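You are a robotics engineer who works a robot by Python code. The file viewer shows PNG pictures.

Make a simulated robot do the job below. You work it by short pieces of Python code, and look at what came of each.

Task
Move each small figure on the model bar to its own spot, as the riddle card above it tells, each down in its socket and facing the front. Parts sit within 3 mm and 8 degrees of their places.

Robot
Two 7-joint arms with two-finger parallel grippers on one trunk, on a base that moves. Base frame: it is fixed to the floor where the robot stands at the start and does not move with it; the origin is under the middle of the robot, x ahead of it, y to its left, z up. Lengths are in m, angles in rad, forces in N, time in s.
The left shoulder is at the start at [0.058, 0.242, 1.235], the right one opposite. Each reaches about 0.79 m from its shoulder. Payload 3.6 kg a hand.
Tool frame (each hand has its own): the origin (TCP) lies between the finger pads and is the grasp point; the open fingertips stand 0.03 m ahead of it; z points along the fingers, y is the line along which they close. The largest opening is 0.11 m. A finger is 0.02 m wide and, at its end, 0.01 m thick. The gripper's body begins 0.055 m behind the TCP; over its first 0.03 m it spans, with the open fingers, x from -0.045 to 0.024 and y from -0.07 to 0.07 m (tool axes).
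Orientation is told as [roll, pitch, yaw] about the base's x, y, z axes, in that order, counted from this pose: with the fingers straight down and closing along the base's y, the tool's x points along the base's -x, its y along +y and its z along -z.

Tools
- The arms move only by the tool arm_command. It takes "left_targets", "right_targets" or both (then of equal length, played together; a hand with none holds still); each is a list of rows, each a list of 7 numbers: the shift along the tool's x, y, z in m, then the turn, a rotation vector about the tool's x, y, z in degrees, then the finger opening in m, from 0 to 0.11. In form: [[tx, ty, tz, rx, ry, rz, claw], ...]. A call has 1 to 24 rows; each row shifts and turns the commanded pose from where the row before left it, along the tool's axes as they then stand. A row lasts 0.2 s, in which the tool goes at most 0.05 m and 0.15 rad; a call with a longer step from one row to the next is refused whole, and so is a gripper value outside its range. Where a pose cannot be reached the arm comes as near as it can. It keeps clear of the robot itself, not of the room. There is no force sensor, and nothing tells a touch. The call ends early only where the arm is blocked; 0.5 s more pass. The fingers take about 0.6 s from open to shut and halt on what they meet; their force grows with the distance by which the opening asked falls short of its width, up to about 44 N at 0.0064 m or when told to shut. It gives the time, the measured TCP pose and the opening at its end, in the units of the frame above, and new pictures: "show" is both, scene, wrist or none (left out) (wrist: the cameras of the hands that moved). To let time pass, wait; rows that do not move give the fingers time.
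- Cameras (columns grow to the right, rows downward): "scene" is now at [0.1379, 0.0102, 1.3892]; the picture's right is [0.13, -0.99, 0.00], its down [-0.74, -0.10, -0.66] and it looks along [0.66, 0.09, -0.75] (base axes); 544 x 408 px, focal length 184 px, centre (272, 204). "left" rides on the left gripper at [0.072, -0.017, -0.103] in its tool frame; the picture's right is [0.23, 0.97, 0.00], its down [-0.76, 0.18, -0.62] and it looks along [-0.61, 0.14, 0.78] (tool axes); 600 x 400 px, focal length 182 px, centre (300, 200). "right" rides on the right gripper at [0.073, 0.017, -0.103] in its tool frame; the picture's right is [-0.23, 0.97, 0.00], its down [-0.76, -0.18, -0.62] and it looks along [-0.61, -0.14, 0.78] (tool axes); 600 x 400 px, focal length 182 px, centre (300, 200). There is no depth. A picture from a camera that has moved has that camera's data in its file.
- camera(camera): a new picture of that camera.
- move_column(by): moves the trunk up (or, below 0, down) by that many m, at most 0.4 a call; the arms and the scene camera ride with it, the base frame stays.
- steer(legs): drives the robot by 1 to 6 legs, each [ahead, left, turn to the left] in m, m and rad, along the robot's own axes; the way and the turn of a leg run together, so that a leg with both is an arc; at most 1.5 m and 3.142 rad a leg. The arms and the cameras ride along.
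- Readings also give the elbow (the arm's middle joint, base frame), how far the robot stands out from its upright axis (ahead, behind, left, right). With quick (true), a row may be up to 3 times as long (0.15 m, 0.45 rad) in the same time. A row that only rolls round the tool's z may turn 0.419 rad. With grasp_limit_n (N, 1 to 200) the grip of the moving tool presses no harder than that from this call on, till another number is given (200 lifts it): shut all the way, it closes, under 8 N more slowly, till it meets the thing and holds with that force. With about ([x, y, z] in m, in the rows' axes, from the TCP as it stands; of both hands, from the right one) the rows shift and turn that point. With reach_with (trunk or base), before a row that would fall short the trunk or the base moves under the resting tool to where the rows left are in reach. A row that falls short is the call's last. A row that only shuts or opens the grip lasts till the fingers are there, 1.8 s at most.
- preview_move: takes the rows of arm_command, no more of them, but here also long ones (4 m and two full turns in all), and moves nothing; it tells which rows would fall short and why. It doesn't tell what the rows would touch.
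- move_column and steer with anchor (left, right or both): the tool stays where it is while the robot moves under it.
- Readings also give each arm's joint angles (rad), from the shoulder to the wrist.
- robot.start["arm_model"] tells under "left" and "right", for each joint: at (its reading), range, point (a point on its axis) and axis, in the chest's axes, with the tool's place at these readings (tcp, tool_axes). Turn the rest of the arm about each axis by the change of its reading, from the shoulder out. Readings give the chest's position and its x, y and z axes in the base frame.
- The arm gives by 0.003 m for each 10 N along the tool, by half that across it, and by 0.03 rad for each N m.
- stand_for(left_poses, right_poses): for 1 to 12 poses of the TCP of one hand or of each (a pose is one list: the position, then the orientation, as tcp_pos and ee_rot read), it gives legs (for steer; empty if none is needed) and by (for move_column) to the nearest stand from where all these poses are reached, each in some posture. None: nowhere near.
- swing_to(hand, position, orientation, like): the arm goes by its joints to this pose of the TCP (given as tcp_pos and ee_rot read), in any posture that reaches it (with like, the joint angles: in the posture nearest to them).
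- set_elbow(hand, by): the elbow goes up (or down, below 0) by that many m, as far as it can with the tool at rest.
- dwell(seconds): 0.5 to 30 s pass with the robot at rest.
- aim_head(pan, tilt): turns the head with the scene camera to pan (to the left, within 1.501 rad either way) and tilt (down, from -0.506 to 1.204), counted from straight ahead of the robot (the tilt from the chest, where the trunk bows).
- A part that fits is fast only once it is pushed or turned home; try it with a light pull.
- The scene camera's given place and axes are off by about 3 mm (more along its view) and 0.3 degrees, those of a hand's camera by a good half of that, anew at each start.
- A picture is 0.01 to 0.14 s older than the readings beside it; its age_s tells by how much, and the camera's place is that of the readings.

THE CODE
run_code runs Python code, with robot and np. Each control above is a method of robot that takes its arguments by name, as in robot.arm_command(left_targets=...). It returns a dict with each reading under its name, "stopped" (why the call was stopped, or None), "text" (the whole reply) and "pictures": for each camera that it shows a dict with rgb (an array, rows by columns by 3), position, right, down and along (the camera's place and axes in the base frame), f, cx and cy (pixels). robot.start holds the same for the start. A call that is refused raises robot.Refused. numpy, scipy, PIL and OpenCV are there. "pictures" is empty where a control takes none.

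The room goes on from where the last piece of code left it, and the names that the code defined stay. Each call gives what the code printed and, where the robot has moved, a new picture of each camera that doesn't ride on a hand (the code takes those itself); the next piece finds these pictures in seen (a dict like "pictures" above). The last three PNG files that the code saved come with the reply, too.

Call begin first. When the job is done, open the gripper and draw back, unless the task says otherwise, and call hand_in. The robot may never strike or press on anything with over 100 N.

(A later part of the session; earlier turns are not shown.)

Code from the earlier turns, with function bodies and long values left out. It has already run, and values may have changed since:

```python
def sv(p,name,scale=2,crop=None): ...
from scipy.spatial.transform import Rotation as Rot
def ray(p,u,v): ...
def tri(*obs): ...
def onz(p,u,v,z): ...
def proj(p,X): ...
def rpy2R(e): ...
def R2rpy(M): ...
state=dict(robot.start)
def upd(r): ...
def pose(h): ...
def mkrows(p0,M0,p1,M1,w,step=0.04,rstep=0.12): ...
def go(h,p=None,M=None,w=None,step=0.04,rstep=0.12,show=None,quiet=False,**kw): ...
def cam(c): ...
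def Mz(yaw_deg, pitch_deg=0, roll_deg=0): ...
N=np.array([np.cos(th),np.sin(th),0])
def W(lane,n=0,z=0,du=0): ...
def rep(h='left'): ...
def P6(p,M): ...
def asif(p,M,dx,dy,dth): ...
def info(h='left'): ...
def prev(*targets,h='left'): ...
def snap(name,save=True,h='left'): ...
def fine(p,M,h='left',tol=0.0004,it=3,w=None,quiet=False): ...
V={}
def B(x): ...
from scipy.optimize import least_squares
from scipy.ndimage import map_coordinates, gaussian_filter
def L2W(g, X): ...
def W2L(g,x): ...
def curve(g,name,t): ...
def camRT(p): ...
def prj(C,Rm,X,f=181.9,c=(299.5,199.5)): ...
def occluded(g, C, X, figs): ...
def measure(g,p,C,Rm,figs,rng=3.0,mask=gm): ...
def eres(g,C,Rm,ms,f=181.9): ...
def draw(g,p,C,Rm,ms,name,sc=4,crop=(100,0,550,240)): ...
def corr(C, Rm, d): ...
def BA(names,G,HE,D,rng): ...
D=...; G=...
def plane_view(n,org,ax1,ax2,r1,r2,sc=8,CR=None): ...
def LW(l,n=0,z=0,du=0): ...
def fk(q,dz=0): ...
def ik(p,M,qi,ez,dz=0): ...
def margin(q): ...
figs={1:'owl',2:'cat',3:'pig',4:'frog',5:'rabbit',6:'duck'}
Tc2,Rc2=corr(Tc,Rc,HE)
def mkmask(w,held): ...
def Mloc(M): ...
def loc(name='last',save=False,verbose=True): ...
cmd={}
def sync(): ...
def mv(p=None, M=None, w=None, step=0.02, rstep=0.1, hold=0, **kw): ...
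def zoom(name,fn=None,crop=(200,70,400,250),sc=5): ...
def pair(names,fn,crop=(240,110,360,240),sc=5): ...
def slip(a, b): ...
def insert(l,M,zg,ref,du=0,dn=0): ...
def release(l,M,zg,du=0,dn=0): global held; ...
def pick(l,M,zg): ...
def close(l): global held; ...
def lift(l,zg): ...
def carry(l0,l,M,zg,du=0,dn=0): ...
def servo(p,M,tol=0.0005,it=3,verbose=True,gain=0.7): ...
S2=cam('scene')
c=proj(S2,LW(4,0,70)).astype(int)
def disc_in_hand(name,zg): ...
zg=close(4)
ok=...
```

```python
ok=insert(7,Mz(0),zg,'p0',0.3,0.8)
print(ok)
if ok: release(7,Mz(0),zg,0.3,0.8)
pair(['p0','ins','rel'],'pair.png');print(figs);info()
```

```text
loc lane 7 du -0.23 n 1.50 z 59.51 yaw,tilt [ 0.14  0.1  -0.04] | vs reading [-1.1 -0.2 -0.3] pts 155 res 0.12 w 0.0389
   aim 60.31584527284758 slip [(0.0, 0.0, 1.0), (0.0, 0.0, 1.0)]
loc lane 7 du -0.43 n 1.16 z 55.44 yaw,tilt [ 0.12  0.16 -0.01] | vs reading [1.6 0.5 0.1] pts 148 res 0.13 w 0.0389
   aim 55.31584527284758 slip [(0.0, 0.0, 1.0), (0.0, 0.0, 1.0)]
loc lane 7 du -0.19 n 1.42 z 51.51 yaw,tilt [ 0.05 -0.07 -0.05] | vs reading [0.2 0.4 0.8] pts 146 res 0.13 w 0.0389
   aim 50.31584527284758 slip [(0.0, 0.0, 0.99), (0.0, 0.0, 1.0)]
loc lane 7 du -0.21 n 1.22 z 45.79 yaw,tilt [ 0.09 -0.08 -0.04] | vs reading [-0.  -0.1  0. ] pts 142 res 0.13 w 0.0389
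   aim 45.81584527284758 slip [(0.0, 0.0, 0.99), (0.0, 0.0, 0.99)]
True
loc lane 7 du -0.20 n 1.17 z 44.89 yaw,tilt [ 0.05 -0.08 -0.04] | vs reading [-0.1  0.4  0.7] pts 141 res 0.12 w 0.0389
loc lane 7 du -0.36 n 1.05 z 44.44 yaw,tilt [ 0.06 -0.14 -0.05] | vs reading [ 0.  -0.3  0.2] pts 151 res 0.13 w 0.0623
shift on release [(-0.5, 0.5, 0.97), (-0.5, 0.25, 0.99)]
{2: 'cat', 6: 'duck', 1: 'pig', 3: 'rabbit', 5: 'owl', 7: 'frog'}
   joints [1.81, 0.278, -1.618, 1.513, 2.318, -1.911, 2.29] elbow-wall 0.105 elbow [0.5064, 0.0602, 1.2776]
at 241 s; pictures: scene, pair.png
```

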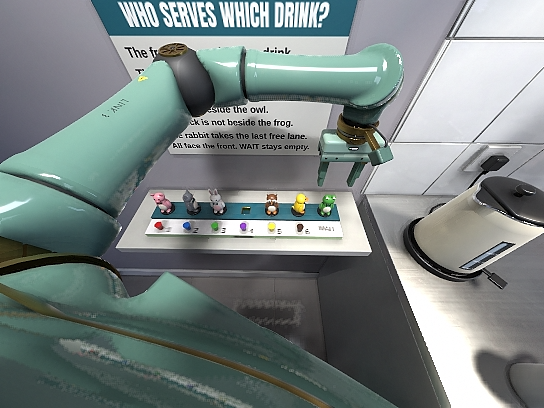

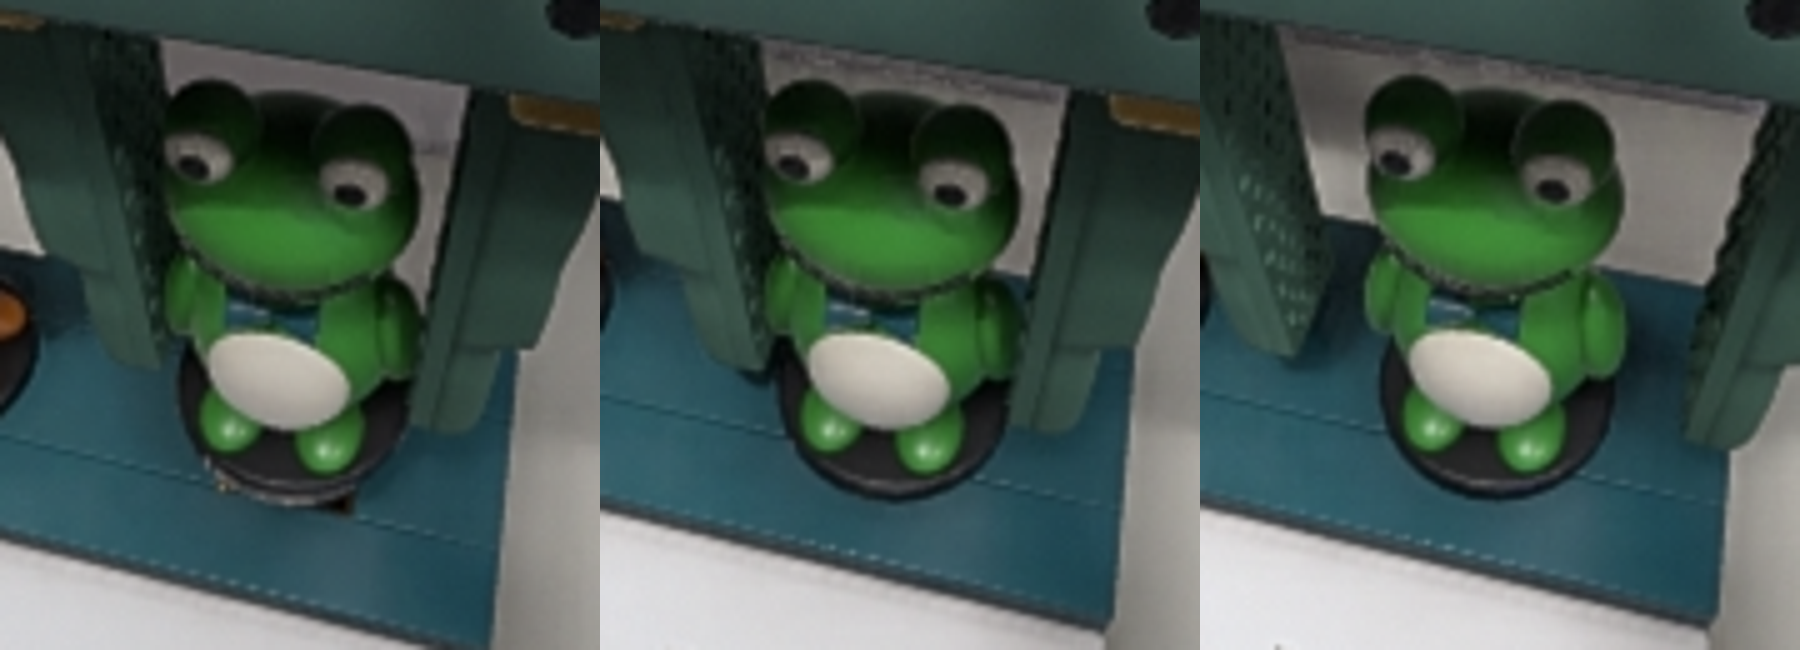

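```python
mv(LW(7,-20,200),step=0.025);mv(LW(4.5,-65,240),step=0.025);info()
qA=np.array(state['left_joint angles']);pA,MA,pts=fk(qA);print(pA,cmd['p'],pts[5])
def wrist_ik(M,qi):
    q=qi.copy()
    def f(x):
        q[4:]=x;return Rot.from_matrix(M.T@fk(q)[1]).as_rotvec()
    s=least_squares(f,qi[4:]);q[4:]=s.x;return q.copy(),s.cost
qB=qA.copy();qB[4:]=[-2.0,2.0,-2.0];qB,c=wrist_ik(MA,qB);print(qA,qB.round(2),c)
gp=np.array([(x,y,z) for x in(-.045,.024) for y in(-.075,.075) for z in(-.055,-.11)]+[(0,y,.03) for y in(-.045,.045)]+[(.11,-.02,-.12),(.08,-.02,-.08)])
def chk(q):
    p,M,pts=fk(q);X=p+gp@M.T
    return 'tcp',p.round(3),'toolz',M[:,2].round(2),'wall',round(0.608-(X@N).max(),3),'nmin',round((X@N).min(),3),'zmin',round(X[:,2].min(),3),'ymin',round(X[:,1].min(),3)
for s in np.linspace(0,1,11):
    q=qA+(qB-qA)*s;print(q[4:].round(2),*chk(q))
print(cam('scene')['position'],state['right_tcp_pos'])
```

```text
joints [2.154, 0.864, -1.609, 2.211, 2.688, -2.021, 2.47] elbow-wall 0.131 elbow [0.457, 0.2476, 1.3409]
[ 0.4538278  -0.04289588  1.18359737] [ 0.45472472 -0.04377158  1.18353985] [ 0.4537549  -0.04327761  1.37360057]
[ 2.154  0.864 -1.609  2.211  2.688 -2.021  2.47 ] [ 2.15  0.86 -1.61  2.21 -1.8   2.02 -2.02] 1.711024826075143e-27
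[ 2.69 -2.02  2.47] tcp [ 0.454 -0.043  1.184] toolz [ 0.  0. -1.] wall 0.118 nmin 0.335 zmin 1.154 ymin -0.12
[ 2.24 -1.62  2.02] tcp [ 0.495 -0.102  1.198] toolz [ 0.22 -0.31 -0.93] wall 0.074 nmin 0.349 zmin 1.158 ymin -0.161
[ 1.79 -1.21  1.57] tcp [ 0.529 -0.159  1.243] toolz [ 0.39 -0.61 -0.69] wall 0.039 nmin 0.383 zmin 1.209 ymin -0.21
[ 1.34 -0.81  1.12] tcp [ 0.532 -0.203  1.308] toolz [ 0.41 -0.84 -0.35] wall 0.048 nmin 0.397 zmin 1.245 ymin -0.248
[ 0.89 -0.4   0.67] tcp [ 0.496 -0.228  1.365] toolz [ 0.22 -0.97 -0.05] wall 0.075 nmin 0.367 zmin 1.271 ymin -0.264
[ 0.44 -0.    0.23] tcp [ 0.434 -0.232  1.388] toolz [-0.1  -0.99  0.07] wall 0.079 nmin 0.355 zmin 1.301 ymin -0.264
[-0.    0.4  -0.22] tcp [ 0.374 -0.216  1.365] toolz [-0.42 -0.91 -0.05] wall 0.109 nmin 0.31 zmin 1.28 ymin -0.25
[-0.45  0.81 -0.67] tcp [ 0.344 -0.184  1.308] toolz [-0.58 -0.74 -0.35] wall 0.157 nmin 0.266 zmin 1.256 ymin -0.224
[-0.9   1.21 -1.12] tcp [ 0.357 -0.141  1.243] toolz [-0.51 -0.52 -0.69] wall 0.137 nmin 0.291 zmin 1.221 ymin -0.188
[-1.35  1.62 -1.57] tcp [ 0.401 -0.092  1.198] toolz [-0.28 -0.26 -0.93] wall 0.125 nmin 0.33 zmin 1.164 ymin -0.154
[-1.8   2.02 -2.02] tcp [ 0.454 -0.043  1.184] toolz [ 0.  0. -1.] wall 0.118 nmin 0.335 zmin 1.154 ymin -0.12
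[ 0.1999 -0.1208  1.3876] [0.2623, -0.4266, 1.2776]
at 244 s; pictures: scene
```

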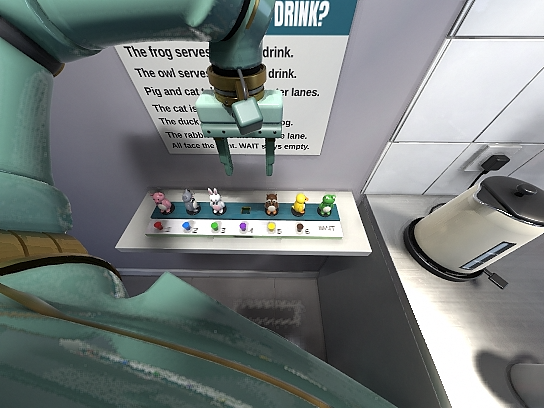

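```python
wps=[]
j5=qA[4];j7=qA[6]
for j6,g5,g7 in [(-1.4,2.4,2.2),(-0.8,2.2,2.0),(-0.3,1.6,1.4),(0.3,-0.3,-0.5),(0.8,-1.1,-1.3),(1.4,-1.5,-1.7),(qB[5],qB[4],qB[6])]:
    q=qA.copy();q[4:]=[g5,j6,g7];wps.append(q)
q_=qA
for q in wps:
    cs=[chk(q_+(q-q_)*s) for s in np.linspace(0,1,7)]
    print(q[4:].round(2),*chk(q),'| min wall',min(c[5] for c in cs),'min n',min(c[7] for c in cs));q_=q
```

```text
[ 2.4 -1.4  2.2] tcp [ 0.447 -0.128  1.203] toolz [-0.03 -0.44 -0.9 ] wall 0.123 nmin 0.33 zmin 1.157 ymin -0.181 | min wall 0.118 min n 0.33
[ 2.2 -0.8  2. ] tcp [ 0.44  -0.198  1.264] toolz [-0.07 -0.81 -0.58] wall 0.127 nmin 0.327 zmin 1.211 ymin -0.249 | min wall 0.123 min n 0.327
[ 1.6 -0.3  1.4] tcp [ 0.457 -0.231  1.344] toolz [ 0.02 -0.99 -0.15] wall 0.087 nmin 0.345 zmin 1.282 ymin -0.266 | min wall 0.087 min n 0.326
[-0.3  0.3 -0.5] tcp [ 0.396 -0.224  1.357] toolz [-0.3  -0.95 -0.09] wall 0.125 nmin 0.31 zmin 1.288 ymin -0.263 | min wall 0.082 min n 0.31
[-1.1  0.8 -1.3] tcp [ 0.41  -0.195  1.268] toolz [-0.23 -0.8  -0.56] wall 0.117 nmin 0.342 zmin 1.224 ymin -0.245 | min wall 0.116 min n 0.306
[-1.5  1.4 -1.7] tcp [ 0.44  -0.127  1.204] toolz [-0.07 -0.44 -0.9 ] wall 0.123 nmin 0.329 zmin 1.158 ymin -0.18 | min wall 0.117 min n 0.329
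[-1.8   2.02 -2.02] tcp [ 0.454 -0.043  1.184] toolz [ 0.  0. -1.] wall 0.118 nmin 0.335 zmin 1.154 ymin -0.12 | min wall 0.118 min n 0.329
at 244 s; pictures: none, as the robot has not moved
```

```python
def swing(q):
    p,M,_=fk(q)
    r=upd(robot.swing_to(hand='left',position=[float(v) for v in p],orientation=[float(v) for v in R2rpy(M)],like=[float(v) for v in q]))
    d=np.array(state['left_joint angles'])-q;print(state['clock'],'dq',d.round(2),'elbow-wall',round(0.608-np.array(state['left_elbow'])@N,3))
    return not r.get('stopped') and abs(d).max()<0.35
for i,q in enumerate(wps[:3]):
    if not swing(q): break
print(i)
```

```text
245.8 dq [-0.01  0.    0.02 -0.    0.01 -0.02  0.01] elbow-wall 0.126
247.1 dq [-0.03 -0.    0.04 -0.   -0.01 -0.03  0.03] elbow-wall 0.123
248.4 dq [ 0.03 -0.   -0.05 -0.   -0.01  0.04 -0.  ] elbow-wall 0.126
2
at 248 s; pictures: scene
```

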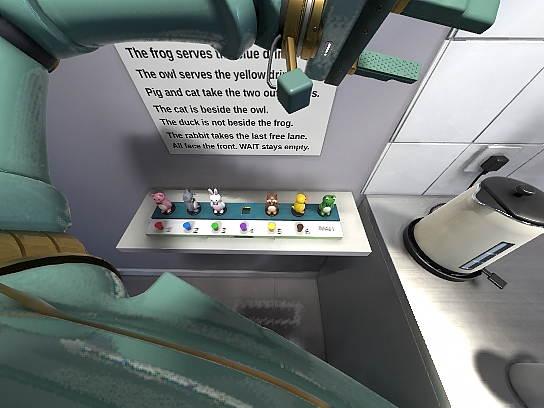

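```python
for i,q in enumerate(wps[3:]):
    if not swing(q): break
print(i);info();print(pose('left')[0],state['left_ee_rot'])
print(prev((LW(6,0,170),Mz(0)),(LW(6,0,170),Mz(90)),(LW(6,0,45),Mz(90)),(LW(6,0,175),Mz(90)),(LW(4,0,175),Mz(0)),(LW(4,0,45),Mz(0))))
print(prev((LW(2,0,170),Mz(0)),(LW(2,0,170),Mz(90)),(LW(2,0,45),Mz(90)),(LW(2,0,175),Mz(90)),(LW(6,0,175),Mz(0)),(LW(6,0,45),Mz(0))))
print(prev((LW(7,0,170),Mz(0)),(LW(7,0,45),Mz(0)),(LW(7,0,175),Mz(0)),(LW(2,0,175),Mz(0)),(LW(2,0,45),Mz(0))))
```

```text
251.1 dq [ 0.03 -0.   -0.01 -0.    0.04 -0.   -0.02] elbow-wall 0.125
252.6 dq [ 0.03  0.   -0.03  0.01  0.02 -0.02  0.  ] elbow-wall 0.129
253.9 dq [-0.02  0.    0.03  0.   -0.01  0.02  0.  ] elbow-wall 0.123
255.3 dq [-0.01  0.01  0.01  0.01 -0.   -0.    0.  ] elbow-wall 0.123
3
   joints [2.142, 0.869, -1.602, 2.217, -1.803, 2.018, -2.016] elbow-wall 0.13 elbow [0.4577, 0.251, 1.3392]
[ 0.4538 -0.042   1.1827] [-0.001, 0.002, 0.12]
every row is in reach
every row is in reach
every row is in reach
at 255 s; pictures: scene
```

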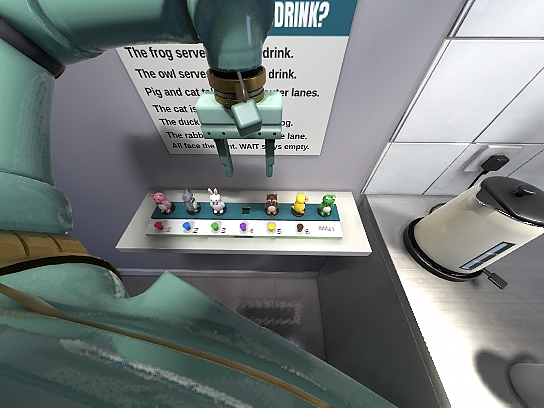

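```python
sync();loc()
mv(LW(6,-30,175),Mz(0),step=0.02);loc();info()
mv(LW(6,-30,175),Mz(90),rstep=0.1);loc('y');info()
r=upd(robot.aim_head(pan=0.2,tilt=0.55));sv(r['pictures']['scene'],'sc.png',2)
sv(V['y'],'y.png',2)
```

```text
loc lane 4 du 37.80 n -66.36 z 238.78 yaw,tilt [-0.13  0.18 -0.13] | vs reading [ 0.7 -0.7 -0.4] pts 134 res 0.11 w 0.0623
loc lane 6 du -0.21 n -30.33 z 174.12 yaw,tilt [-0.03 -0.29  0.16] | vs reading [0.1 0.1 0.2] pts 225 res 0.11 w 0.0623
   joints [1.955, 0.508, -1.682, 1.874, -1.92, 1.854, -1.944] elbow-wall 0.101 elbow [0.501, 0.134, 1.3146]
loc lane 6 du -1.33 n -31.08 z 174.22 yaw,tilt [ 8.997e+01 -3.300e-01 -6.000e-02] | vs reading [-0.9 -0.9  0.1] pts 152 res 0.15 w 0.0623
   joints [1.826, 0.515, -1.529, 1.873, -2.079, 2.018, -0.436] elbow-wall 0.095 elbow [0.5071, 0.134, 1.2835]
at 262 s; pictures: scene, sc.png, y.png
```

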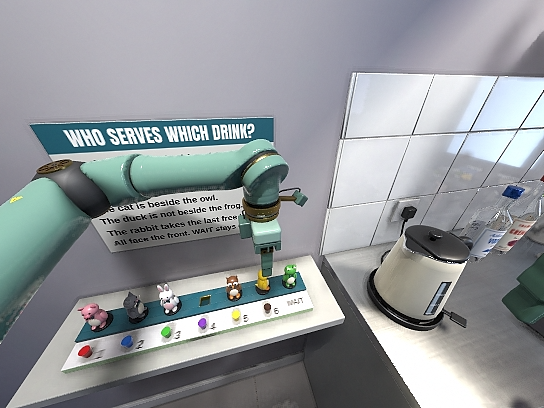

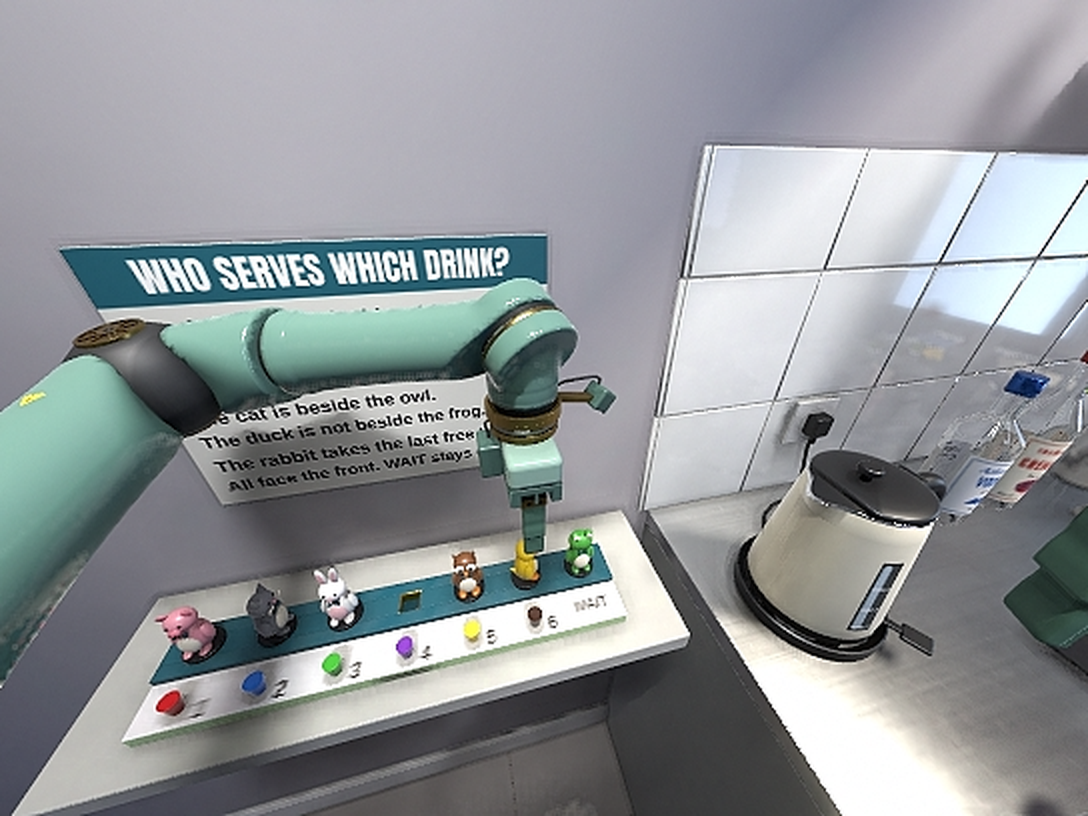

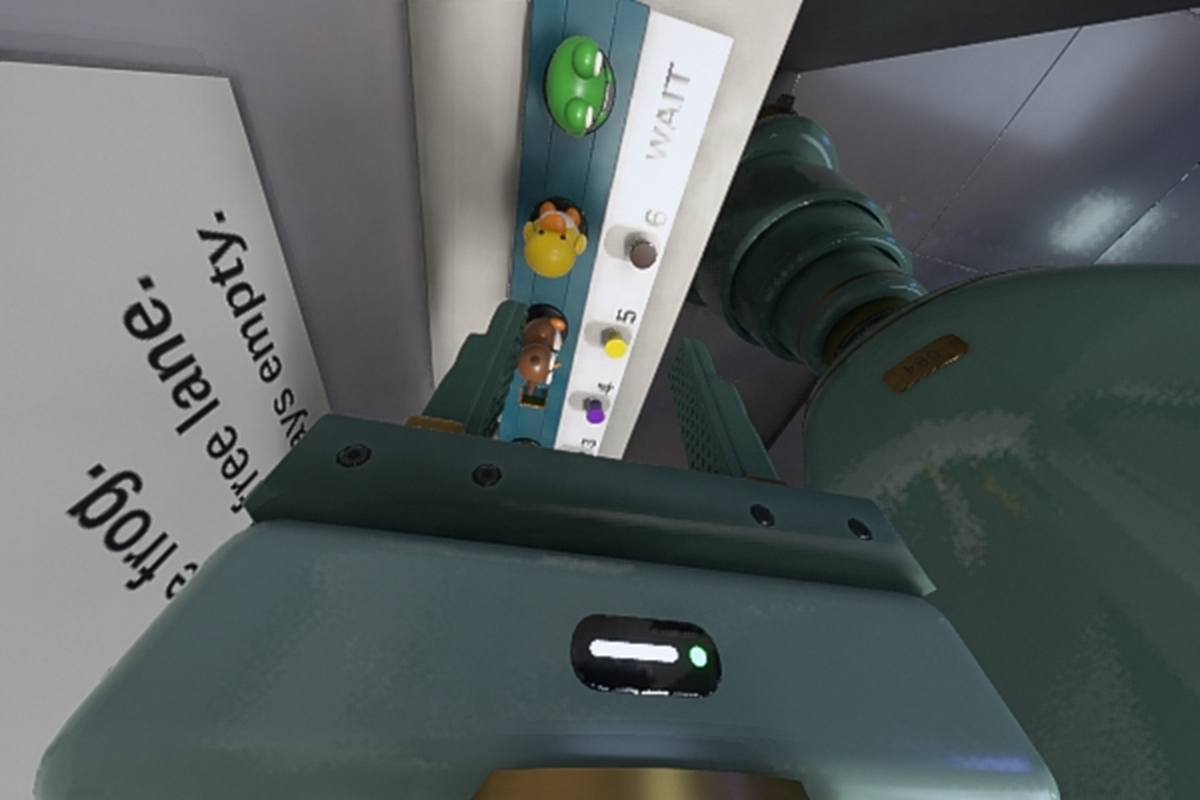

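```python
mv(LW(6,-12,165),Mz(90),step=0.008);loc();mv(LW(6,0,160),Mz(90),step=0.004);loc();info()
pick(6,Mz(90),45);zoom('g0',crop=(170,40,430,250),sc=4);print(disc_in_hand('g0',W2L(G,V['g0']['vt'])[2]-G['zt']))
```

```text
loc lane 6 du -2.14 n -12.60 z 165.72 yaw,tilt [ 8.984e+01 -2.700e-01 -7.000e-02] | vs reading [-0.5 -1.1 -0.1] pts 156 res 0.20 w 0.0623
loc lane 6 du -1.53 n -0.34 z 160.16 yaw,tilt [ 8.976e+01 -2.400e-01 -5.000e-02] | vs reading [-1.2  0.1 -0.1] pts 156 res 0.24 w 0.0623
   joints [1.808, 0.527, -1.566, 1.785, -2.093, 1.979, -0.524] elbow-wall 0.096 elbow [0.5063, 0.1361, 1.2784]
   joints [1.787, 0.527, -1.573, 1.792, -2.103, 1.96, -0.511] elbow-wall 0.093 elbow [0.5087, 0.1374, 1.2697]
servo 1 err u,n,z [-0.81 -1.14 -0.04] yaw,tilt [90.25 -0.24 -0.1 ] pts 123
servo 1 err u,n,z [-0.16  0.34 -0.41] yaw,tilt [ 9.032e+01 -2.700e-01 -3.000e-02] pts 74
servo 2 err u,n,z [-0.21 -0.19  0.34] yaw,tilt [89.86  0.15 -0.1 ] pts 64
loc lane 6 du -0.20 n -0.21 z 45.33 yaw,tilt [89.86  0.16 -0.1 ] | vs reading [-1.1 -1.1  0.8] pts 64 res 0.39 w 0.0623
   joints [1.583, 0.522, -1.644, 1.778, -2.218, 1.766, -0.417] elbow-wall 0.095 elbow [0.5074, 0.1342, 1.2093]
[-0.02 -0.5 ]
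at 270 s; pictures: scene, g0.png
```

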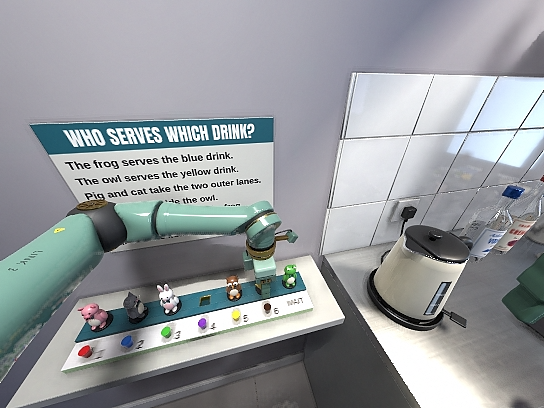

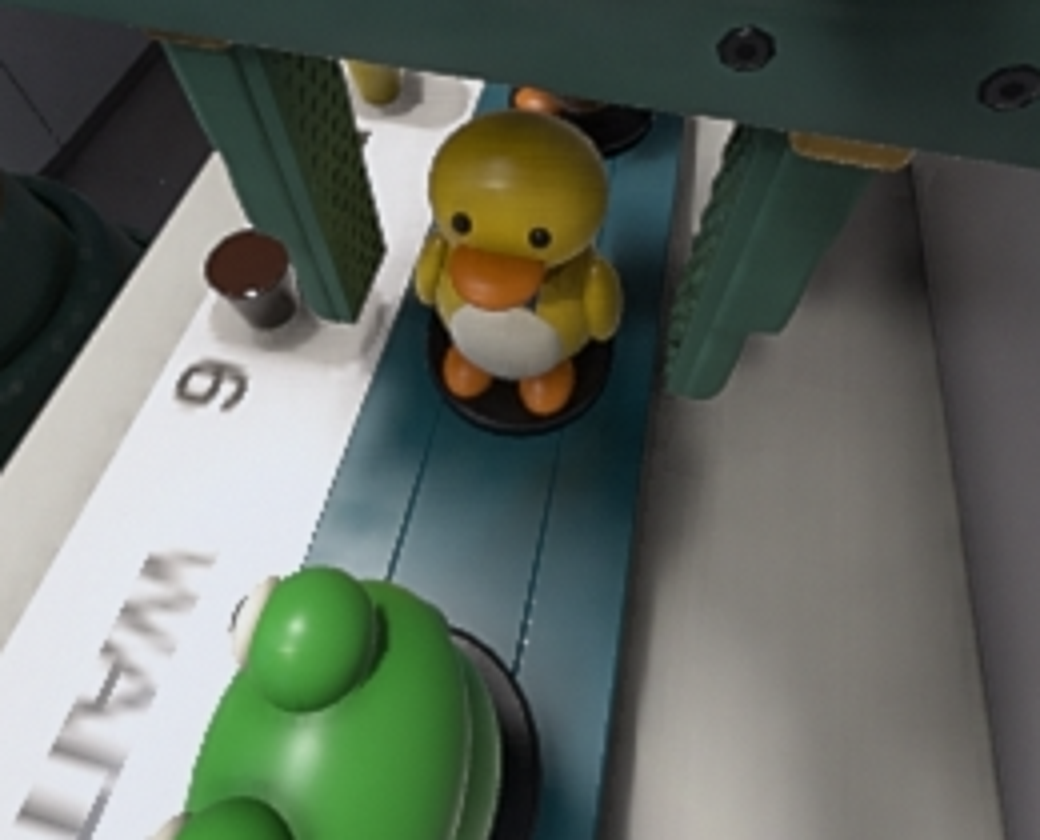

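```python
mv(LW(6,0.6,45));t,_=loc('g0');print(disc_in_hand('g0',W2L(G,t)[2]-G['zt']))
zg=close(6);dx=disc_in_hand('g2',zg);print('disc',dx,zg)
lift(6,zg)
ok=carry(6,4,Mz(0),zg,dx[1],dx[0]);print(ok)
pair(['g0','g2','p0'],'pair.png')
```

```text
loc lane 6 du -0.30 n -0.02 z 45.36 yaw,tilt [89.85  0.23 -0.13] | vs reading [-1.2 -1.   0.9] pts 65 res 0.38 w 0.0623
[ 0.01 -0.4 ]
loc lane 6 du 0.57 n 0.55 z 44.73 yaw,tilt [9.007e+01 2.100e-01 2.000e-02] | vs reading [-0.2 -0.3  1.2] pts 46 res 0.20 w 0.039
shift on grip [(0.5, 0.75, 0.97), (0.5, 0.5, 0.99)]
disc [ 0.08 -0.1 ] 44.73420014217595
loc lane 6 du 0.96 n -0.06 z 74.69 yaw,tilt [9.001e+01 1.400e-01 1.000e-02] | vs reading [-1.1 -0.4  0. ] pts 57 res 0.33 w 0.039
slip [(0.0, 0.0, 0.98), (-0.25, -0.25, 0.97)]
   joints [2.049, 1.021, -1.768, 2.145, -1.957, 1.913, -2.213] elbow-wall 0.138 elbow [0.4459, 0.2828, 1.3014]
servo 1 err u,n,z [-0.07 -0.27 -0.78] yaw,tilt [ 0.15 -0.08 -0.09] pts 270
servo 3 err u,n,z [-0.09  0.34 -0.45] yaw,tilt [-0.19  0.24  0.07] pts 252
loc lane 4 du -0.20 n 0.42 z 66.29 yaw,tilt [-0.19  0.24  0.07] | vs reading [ 1.3 -0.5 -0.5] pts 252 res 0.13 w 0.039
   joints [1.796, 1.028, -1.847, 2.171, -2.122, 1.663, -2.068] elbow-wall 0.13 elbow [0.4536, 0.2828, 1.2527]
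slip [(-0.25, 0.0, 0.22), (-0.5, -0.5, 0.87)]
True
at 286 s; pictures: scene, pair.png
```

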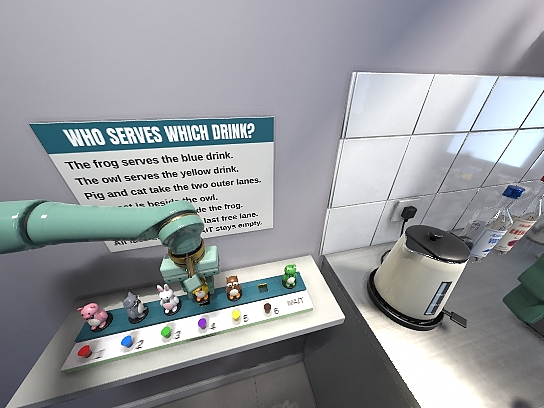

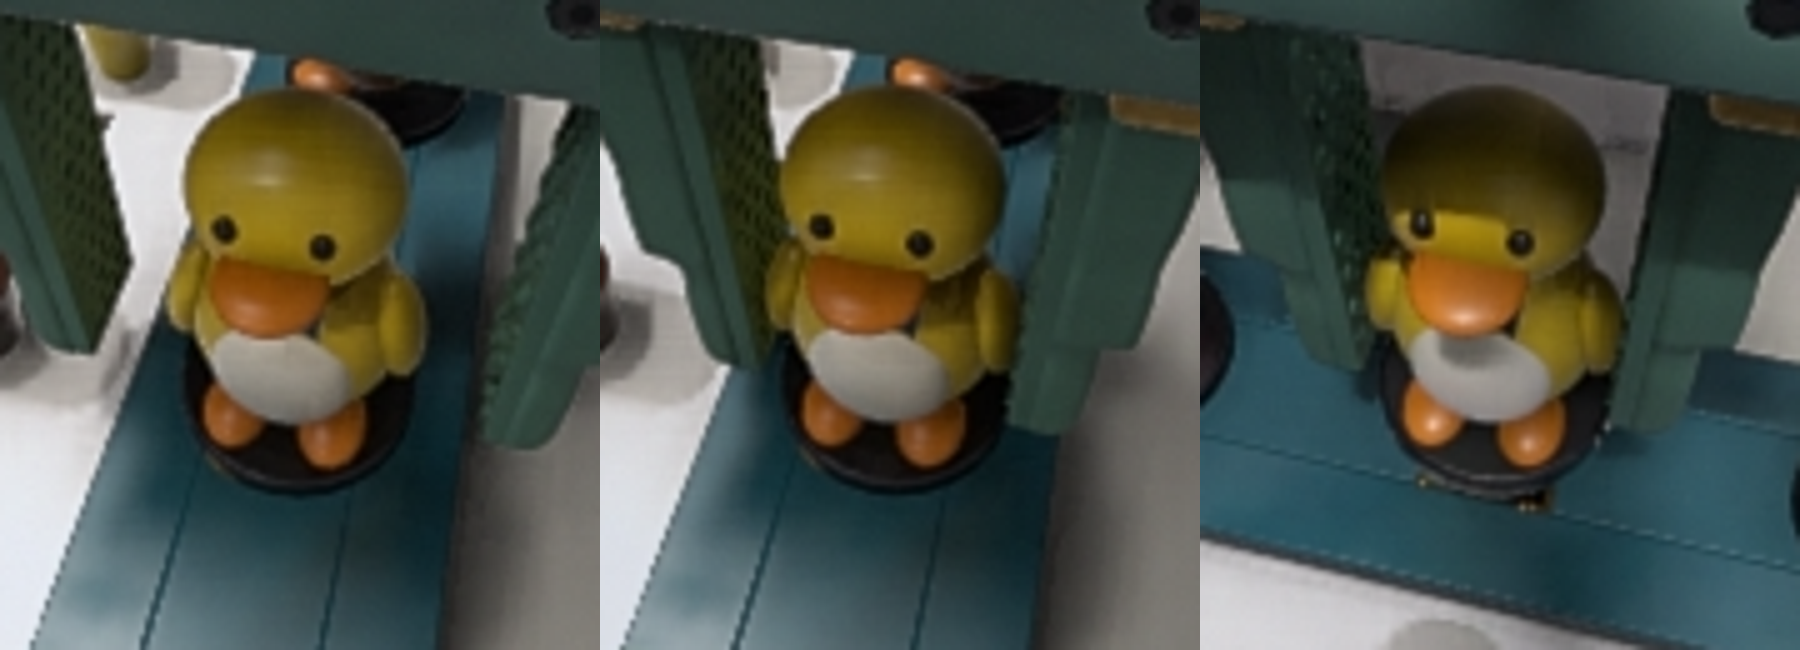

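```python
def cp(n):
    C,Rm=corr(*camRT(V[n]),D[n]);return dict(position=C,right=Rm[:,0],down=Rm[:,1],along=Rm[:,2],f=181.9,cx=300,cy=200)
for obs in ([('d5',575,329),('d3',210,250),('d7',865,390)],[('d5',611,335),('d3',254,263),('d7',892,394),('f6',718,409)]):
    x,e=tri(*[(cp(n),u/2,v/2) for n,u,v in obs]);print(W2L(G,x)-[4*G['pitch'],0,G['zt']],e)
print('palm at',zg+55)
```

```text
[ 8.45942014 -0.23060744 93.16014518] [0.001, 0.001, 0.0003]
[-4.17136597  1.9288467  91.56014518] [0.0048, 0.0021, 0.0049, 0.0105]
palm at 99.73420014217595
at 286 s; pictures: none, as the robot has not moved
```

```python
ok=insert(4,Mz(0),zg,'p0',0,0)
print(ok)
if ok: release(4,Mz(0),zg+0.3,0,0)
pair(['p0','ins','rel'],'pair.png');print(figs);info()
r=upd(robot.aim_head(pan=0.55,tilt=0.8))
```

```text
loc lane 4 du -0.21 n -0.27 z 59.28 yaw,tilt [-0.19  0.23  0.08] | vs reading [ 0.5 -0.3  1.5] pts 248 res 0.14 w 0.039
   aim 59.73420014217595 slip [(0.0, 0.0, 1.0), (0.0, 0.0, 1.0)]
loc lane 4 du 0.45 n 0.48 z 53.92 yaw,tilt [-0.22  0.26  0.07] | vs reading [-0.3  0.1  1. ] pts 234 res 0.15 w 0.039
   aim 54.73420014217595 slip [(0.0, 0.0, 1.0), (0.0, 0.0, 1.0)]
loc lane 4 du 0.35 n 0.07 z 48.68 yaw,tilt [-0.2   0.24  0.04] | vs reading [2.  0.2 0.3] pts 229 res 0.15 w 0.039
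   aim 49.73420014217595 slip [(0.0, 0.0, 1.0), (0.0, 0.0, 1.0)]
loc lane 4 du 0.51 n 0.68 z 44.90 yaw,tilt [-0.18  0.24  0.09] | vs reading [ 1.  -0.2 -0.1] pts 225 res 0.15 w 0.039
   aim 45.23420014217595 slip [(0.0, 0.0, 0.99), (0.0, 0.0, 0.99)]
True
loc lane 4 du 0.52 n 0.63 z 44.88 yaw,tilt [-0.19  0.24  0.14] | vs reading [ 1.  -0.2 -0.1] pts 225 res 0.14 w 0.039
loc lane 4 du 0.13 n 0.55 z 43.30 yaw,tilt [-0.22  0.19  0.15] | vs reading [-0.7  0.4  0. ] pts 231 res 0.18 w 0.0621
shift on release [(-0.75, 0.75, 0.98), (-0.25, 0.25, 0.99)]
{2: 'cat', 1: 'pig', 3: 'rabbit', 5: 'owl', 7: 'frog', 4: 'duck'}
   joints [1.977, 1.033, -1.765, 2.169, -2.0, 1.864, -2.18] elbow-wall 0.138 elbow [0.446, 0.2827, 1.285]
at 295 s; pictures: scene, pair.png
```

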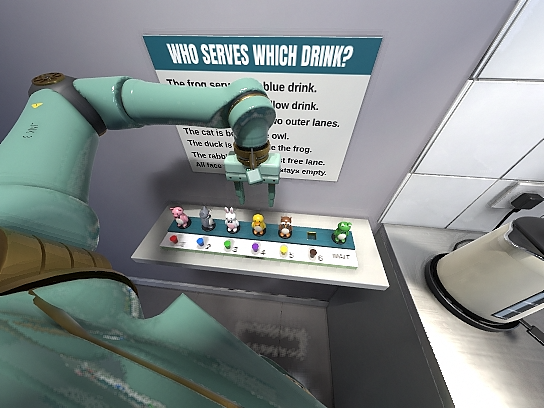

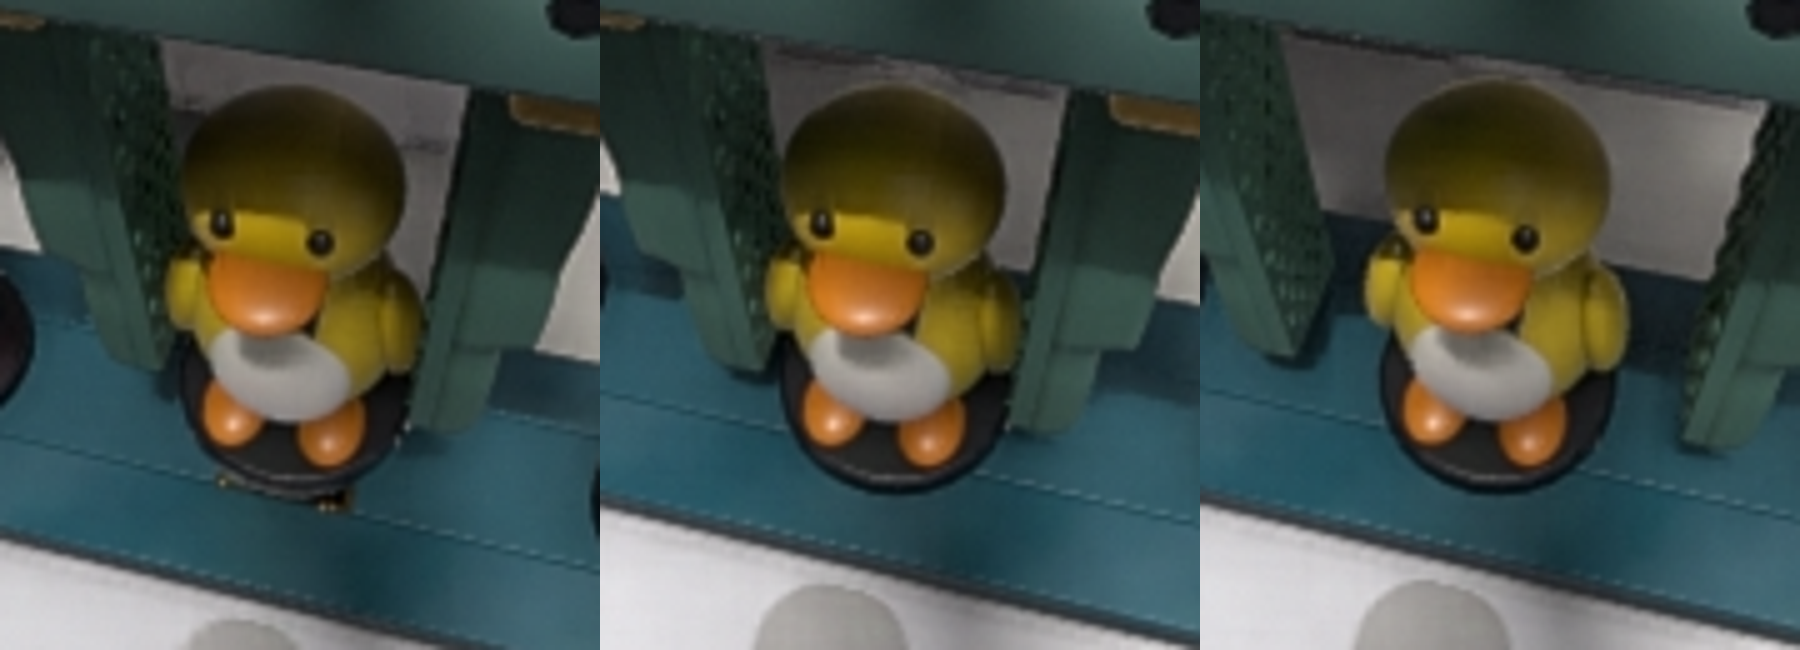

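```python
print(prev((LW(2,-15,170),Mz(0)),(LW(2,-15,170),Mz(90)),(LW(2,0,150),Mz(90)),(LW(2,0,45),Mz(90))))
mv(LW(2,-15,170),Mz(0),step=0.02);info()
mv(LW(2,-15,170),Mz(90),rstep=0.1);loc();mv(LW(2,0,160),step=0.005);loc()
pick(2,Mz(90),46);zoom('g0',crop=(170,40,430,250),sc=4);print(disc_in_hand('g0',W2L(G,V['g0']['vt'])[2]-G['zt']))
```

```text
every row is in reach
   joints [2.145, 1.587, -1.78, 2.318, -2.173, 2.197, -2.733] elbow-wall 0.252 elbow [0.3183, 0.388, 1.2431]
loc lane 2 du -0.72 n -15.67 z 170.41 yaw,tilt [89.8  -0.09  0.13] | vs reading [-0.2 -0.8 -0.1] pts 124 res 0.16 w 0.0621
loc lane 2 du -0.52 n -0.03 z 160.02 yaw,tilt [ 8.964e+01 -1.100e-01  7.000e-02] | vs reading [-0.2 -1.7 -0.9] pts 136 res 0.23 w 0.0621
   joints [1.984, 1.573, -1.71, 2.278, -2.182, 2.101, -1.145] elbow-wall 0.247 elbow [0.3231, 0.3895, 1.244]
servo 1 err u,n,z [-0.53 -0.34  0.43] yaw,tilt [90.1  -0.17  0.12] pts 132
servo 0 err u,n,z [ 0.2  -0.3  -0.11] yaw,tilt [ 9.02e+01 -2.10e-01  5.00e-02] pts 75
servo 0 err u,n,z [-0.13  0.25 -0.39] yaw,tilt [90.21 -0.19  0.11] pts 72
loc lane 2 du -0.13 n 0.25 z 45.60 yaw,tilt [90.21 -0.19  0.11] | vs reading [-0.9  0.1  0.8] pts 73 res 0.26 w 0.0621
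   joints [1.744, 1.559, -1.861, 2.265, -2.225, 1.681, -0.92] elbow-wall 0.242 elbow [0.328, 0.3863, 1.2276]
[ 0.18 -0.05]
at 306 s; pictures: scene, g0.png
```

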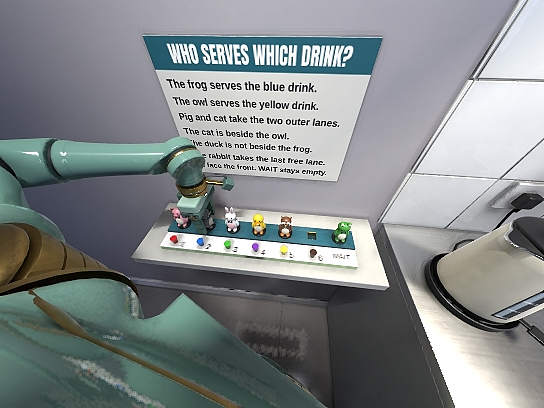

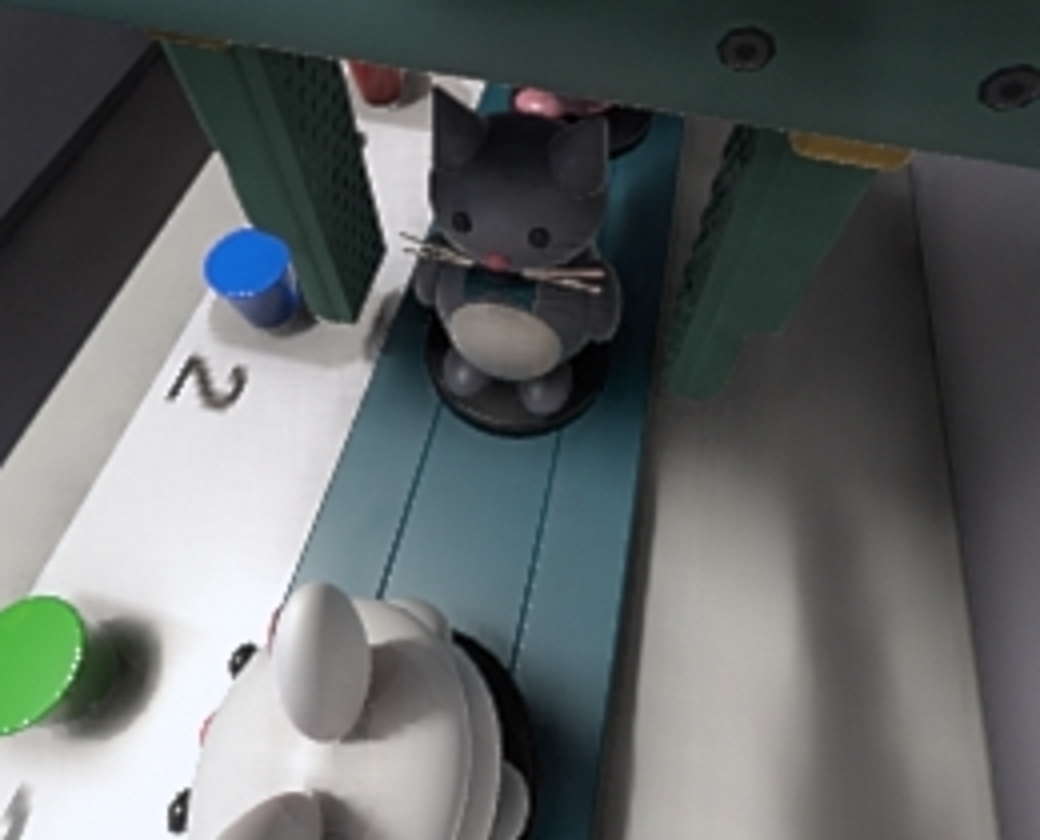

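```python
zg=close(2);dx=disc_in_hand('g2',zg);print('disc',dx,zg)
assert 0.036<state['left_width']<0.042
lift(2,zg)
ok=carry(2,6,Mz(0),zg,dx[1],dx[0]);print(ok)
pair(['g0','g2','p0'],'pair.png')
```

```text
loc lane 2 du -0.46 n 0.41 z 45.31 yaw,tilt [9.014e+01 2.300e-01 2.000e-02] | vs reading [-0.9 -1.6  0.7] pts 55 res 0.14 w 0.0388
shift on grip [(0.25, 0.0, 0.95), (0.25, 0.25, 0.99)]
disc [-0.1   0.14] 45.31264744145767
loc lane 2 du -0.82 n 0.81 z 76.08 yaw,tilt [9.017e+01 2.400e-01 6.000e-02] | vs reading [-1.5  0.2  0.2] pts 65 res 0.20 w 0.0388
slip [(-0.5, 0.0, 0.9), (-0.25, -0.25, 0.98)]
   joints [1.888, 0.513, -1.614, 1.763, -2.012, 1.948, -2.086] elbow-wall 0.1 elbow [0.5022, 0.1341, 1.2967]
servo 1 err u,n,z [0.36 1.6  0.85] yaw,tilt [0.19 0.32 0.  ] pts 190
servo 0 err u,n,z [ 0.31 -0.05  0.2 ] yaw,tilt [0.17 0.29 0.01] pts 187
loc lane 6 du 0.45 n -0.15 z 67.51 yaw,tilt [0.17 0.29 0.01] | vs reading [-0.9  0.3 -0.6] pts 187 res 0.11 w 0.0388
   joints [1.677, 0.524, -1.691, 1.799, -2.135, 1.745, -1.96] elbow-wall 0.091 elbow [0.5114, 0.1344, 1.2383]
slip [(-0.25, 0.0, 0.8), (-0.75, 0.0, 0.93)]
True
at 320 s; pictures: scene, pair.png
```

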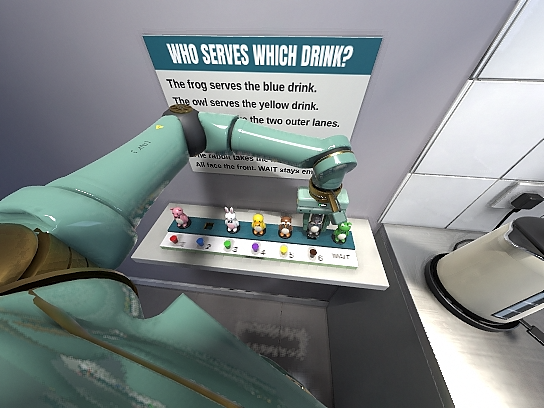

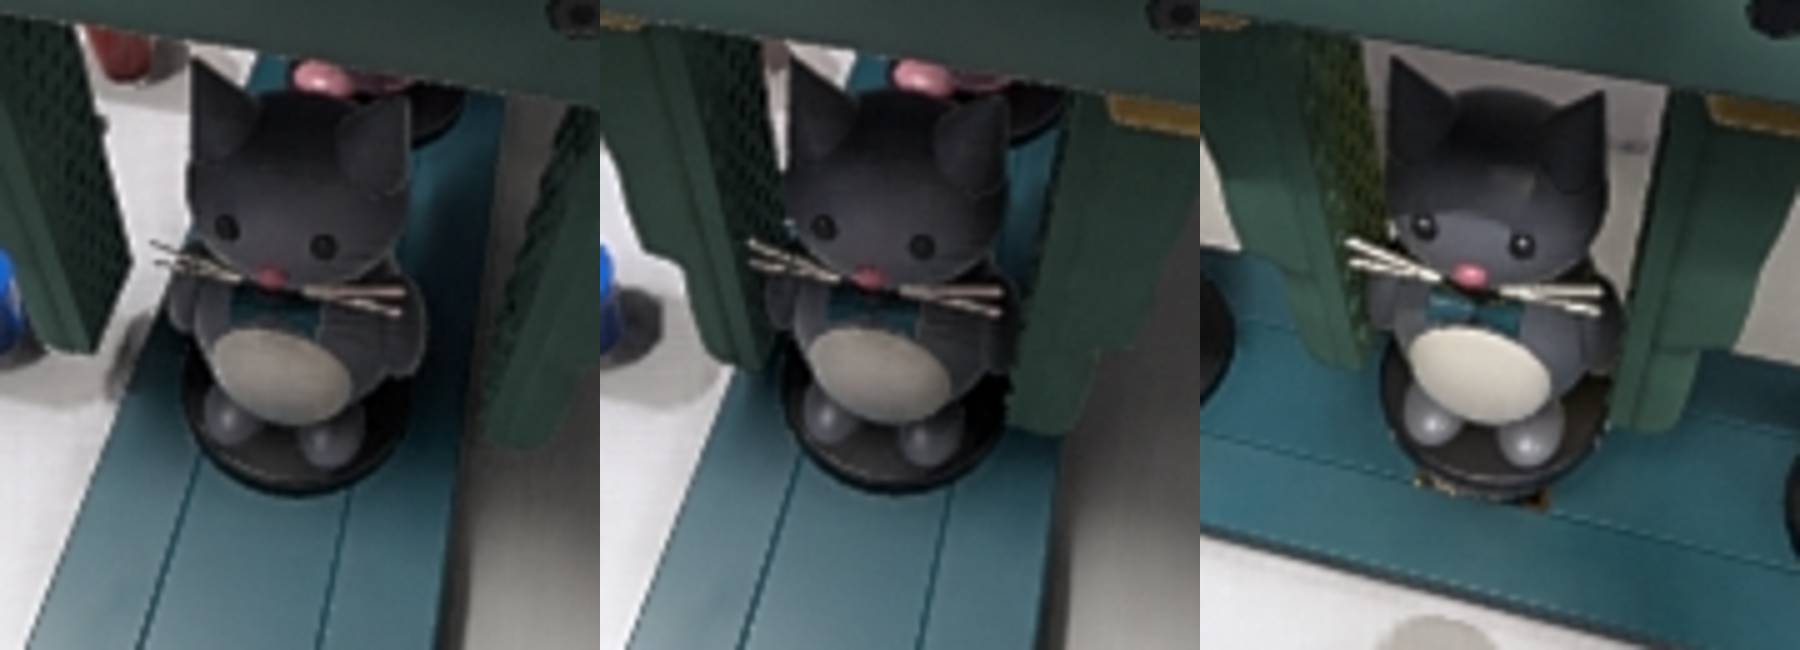

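```python
ok=insert(6,Mz(0),zg,'p0',-0.1,-0.1)
print(ok)
if ok:
    release(6,Mz(0),zg+0.3,-0.1,-0.1)
    pick(7,Mz(0),46);print(disc_in_hand('g0',W2L(G,V['g0']['vt'])[2]-G['zt']))
pair(['ins','rel','g0'],'pair.png');print(figs);info()
```

```text
loc lane 6 du -0.11 n 0.22 z 60.94 yaw,tilt [ 0.18  0.29 -0.05] | vs reading [-0.5  0.2 -1.3] pts 187 res 0.13 w 0.0388
   aim 60.31264744145767 slip [(0.0, 0.0, 1.0), (0.0, 0.0, 1.0)]
loc lane 6 du -0.45 n 0.28 z 55.76 yaw,tilt [ 0.17  0.29 -0.01] | vs reading [0.7 0.3 0.7] pts 179 res 0.13 w 0.0388
   aim 55.31264744145767 slip [(0.0, 0.0, 1.0), (0.0, 0.0, 1.0)]
loc lane 6 du 0.20 n 0.31 z 50.80 yaw,tilt [ 0.19  0.23 -0.02] | vs reading [-0.3 -0.3  0.9] pts 177 res 0.14 w 0.0388
   aim 50.31264744145767 slip [(0.0, 0.0, 0.99), (0.0, 0.0, 1.0)]
loc lane 6 du -0.15 n -0.14 z 45.57 yaw,tilt [0.18 0.28 0.01] | vs reading [-0.7  0.9 -0.3] pts 172 res 0.13 w 0.0388
   aim 45.81264744145767 slip [(0.0, 0.0, 0.98), (0.0, 0.0, 1.0)]
True
loc lane 6 du 0.09 n 0.31 z 45.17 yaw,tilt [ 0.16  0.24 -0.04] | vs reading [-0.6  1.  -0.3] pts 171 res 0.12 w 0.0388
loc lane 6 du -0.15 n 0.27 z 44.63 yaw,tilt [ 0.16  0.22 -0.11] | vs reading [ 0.3  0.  -0.6] pts 182 res 0.15 w 0.0617
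shift on release [(-0.25, 0.75, 0.96), (-0.25, 0.25, 0.99)]
   joints [1.845, 0.278, -1.642, 1.51, -2.011, 1.887, -2.077] elbow-wall 0.105 elbow [0.5065, 0.0591, 1.2828]
servo 1 err u,n,z [-0.57  0.82 -0.1 ] yaw,tilt [-0.15 -0.06 -0.18] pts 170
servo 0 err u,n,z [-0.22 -0.11  0.28] yaw,tilt [-0.17 -0.05 -0.18] pts 158
servo 2 err u,n,z [-0.34 -1.44  0.55] yaw,tilt [-0.16 -0.07 -0.15] pts 146
loc lane 7 du -0.35 n -1.43 z 46.54 yaw,tilt [-0.16 -0.07 -0.15] | vs reading [-1.1  0.1  0.2] pts 146 res 0.12 w 0.0617
   joints [1.656, 0.267, -1.717, 1.508, -2.1, 1.703, -1.981] elbow-wall 0.105 elbow [0.5074, 0.0558, 1.2234]
[-1.46 -0.15]
{1: 'pig', 3: 'rabbit', 5: 'owl', 7: 'frog', 4: 'duck', 6: 'cat'}
   joints [1.656, 0.267, -1.717, 1.508, -2.1, 1.703, -1.981] elbow-wall 0.105 elbow [0.5074, 0.0558, 1.2234]
at 334 s; pictures: scene, pair.png
```

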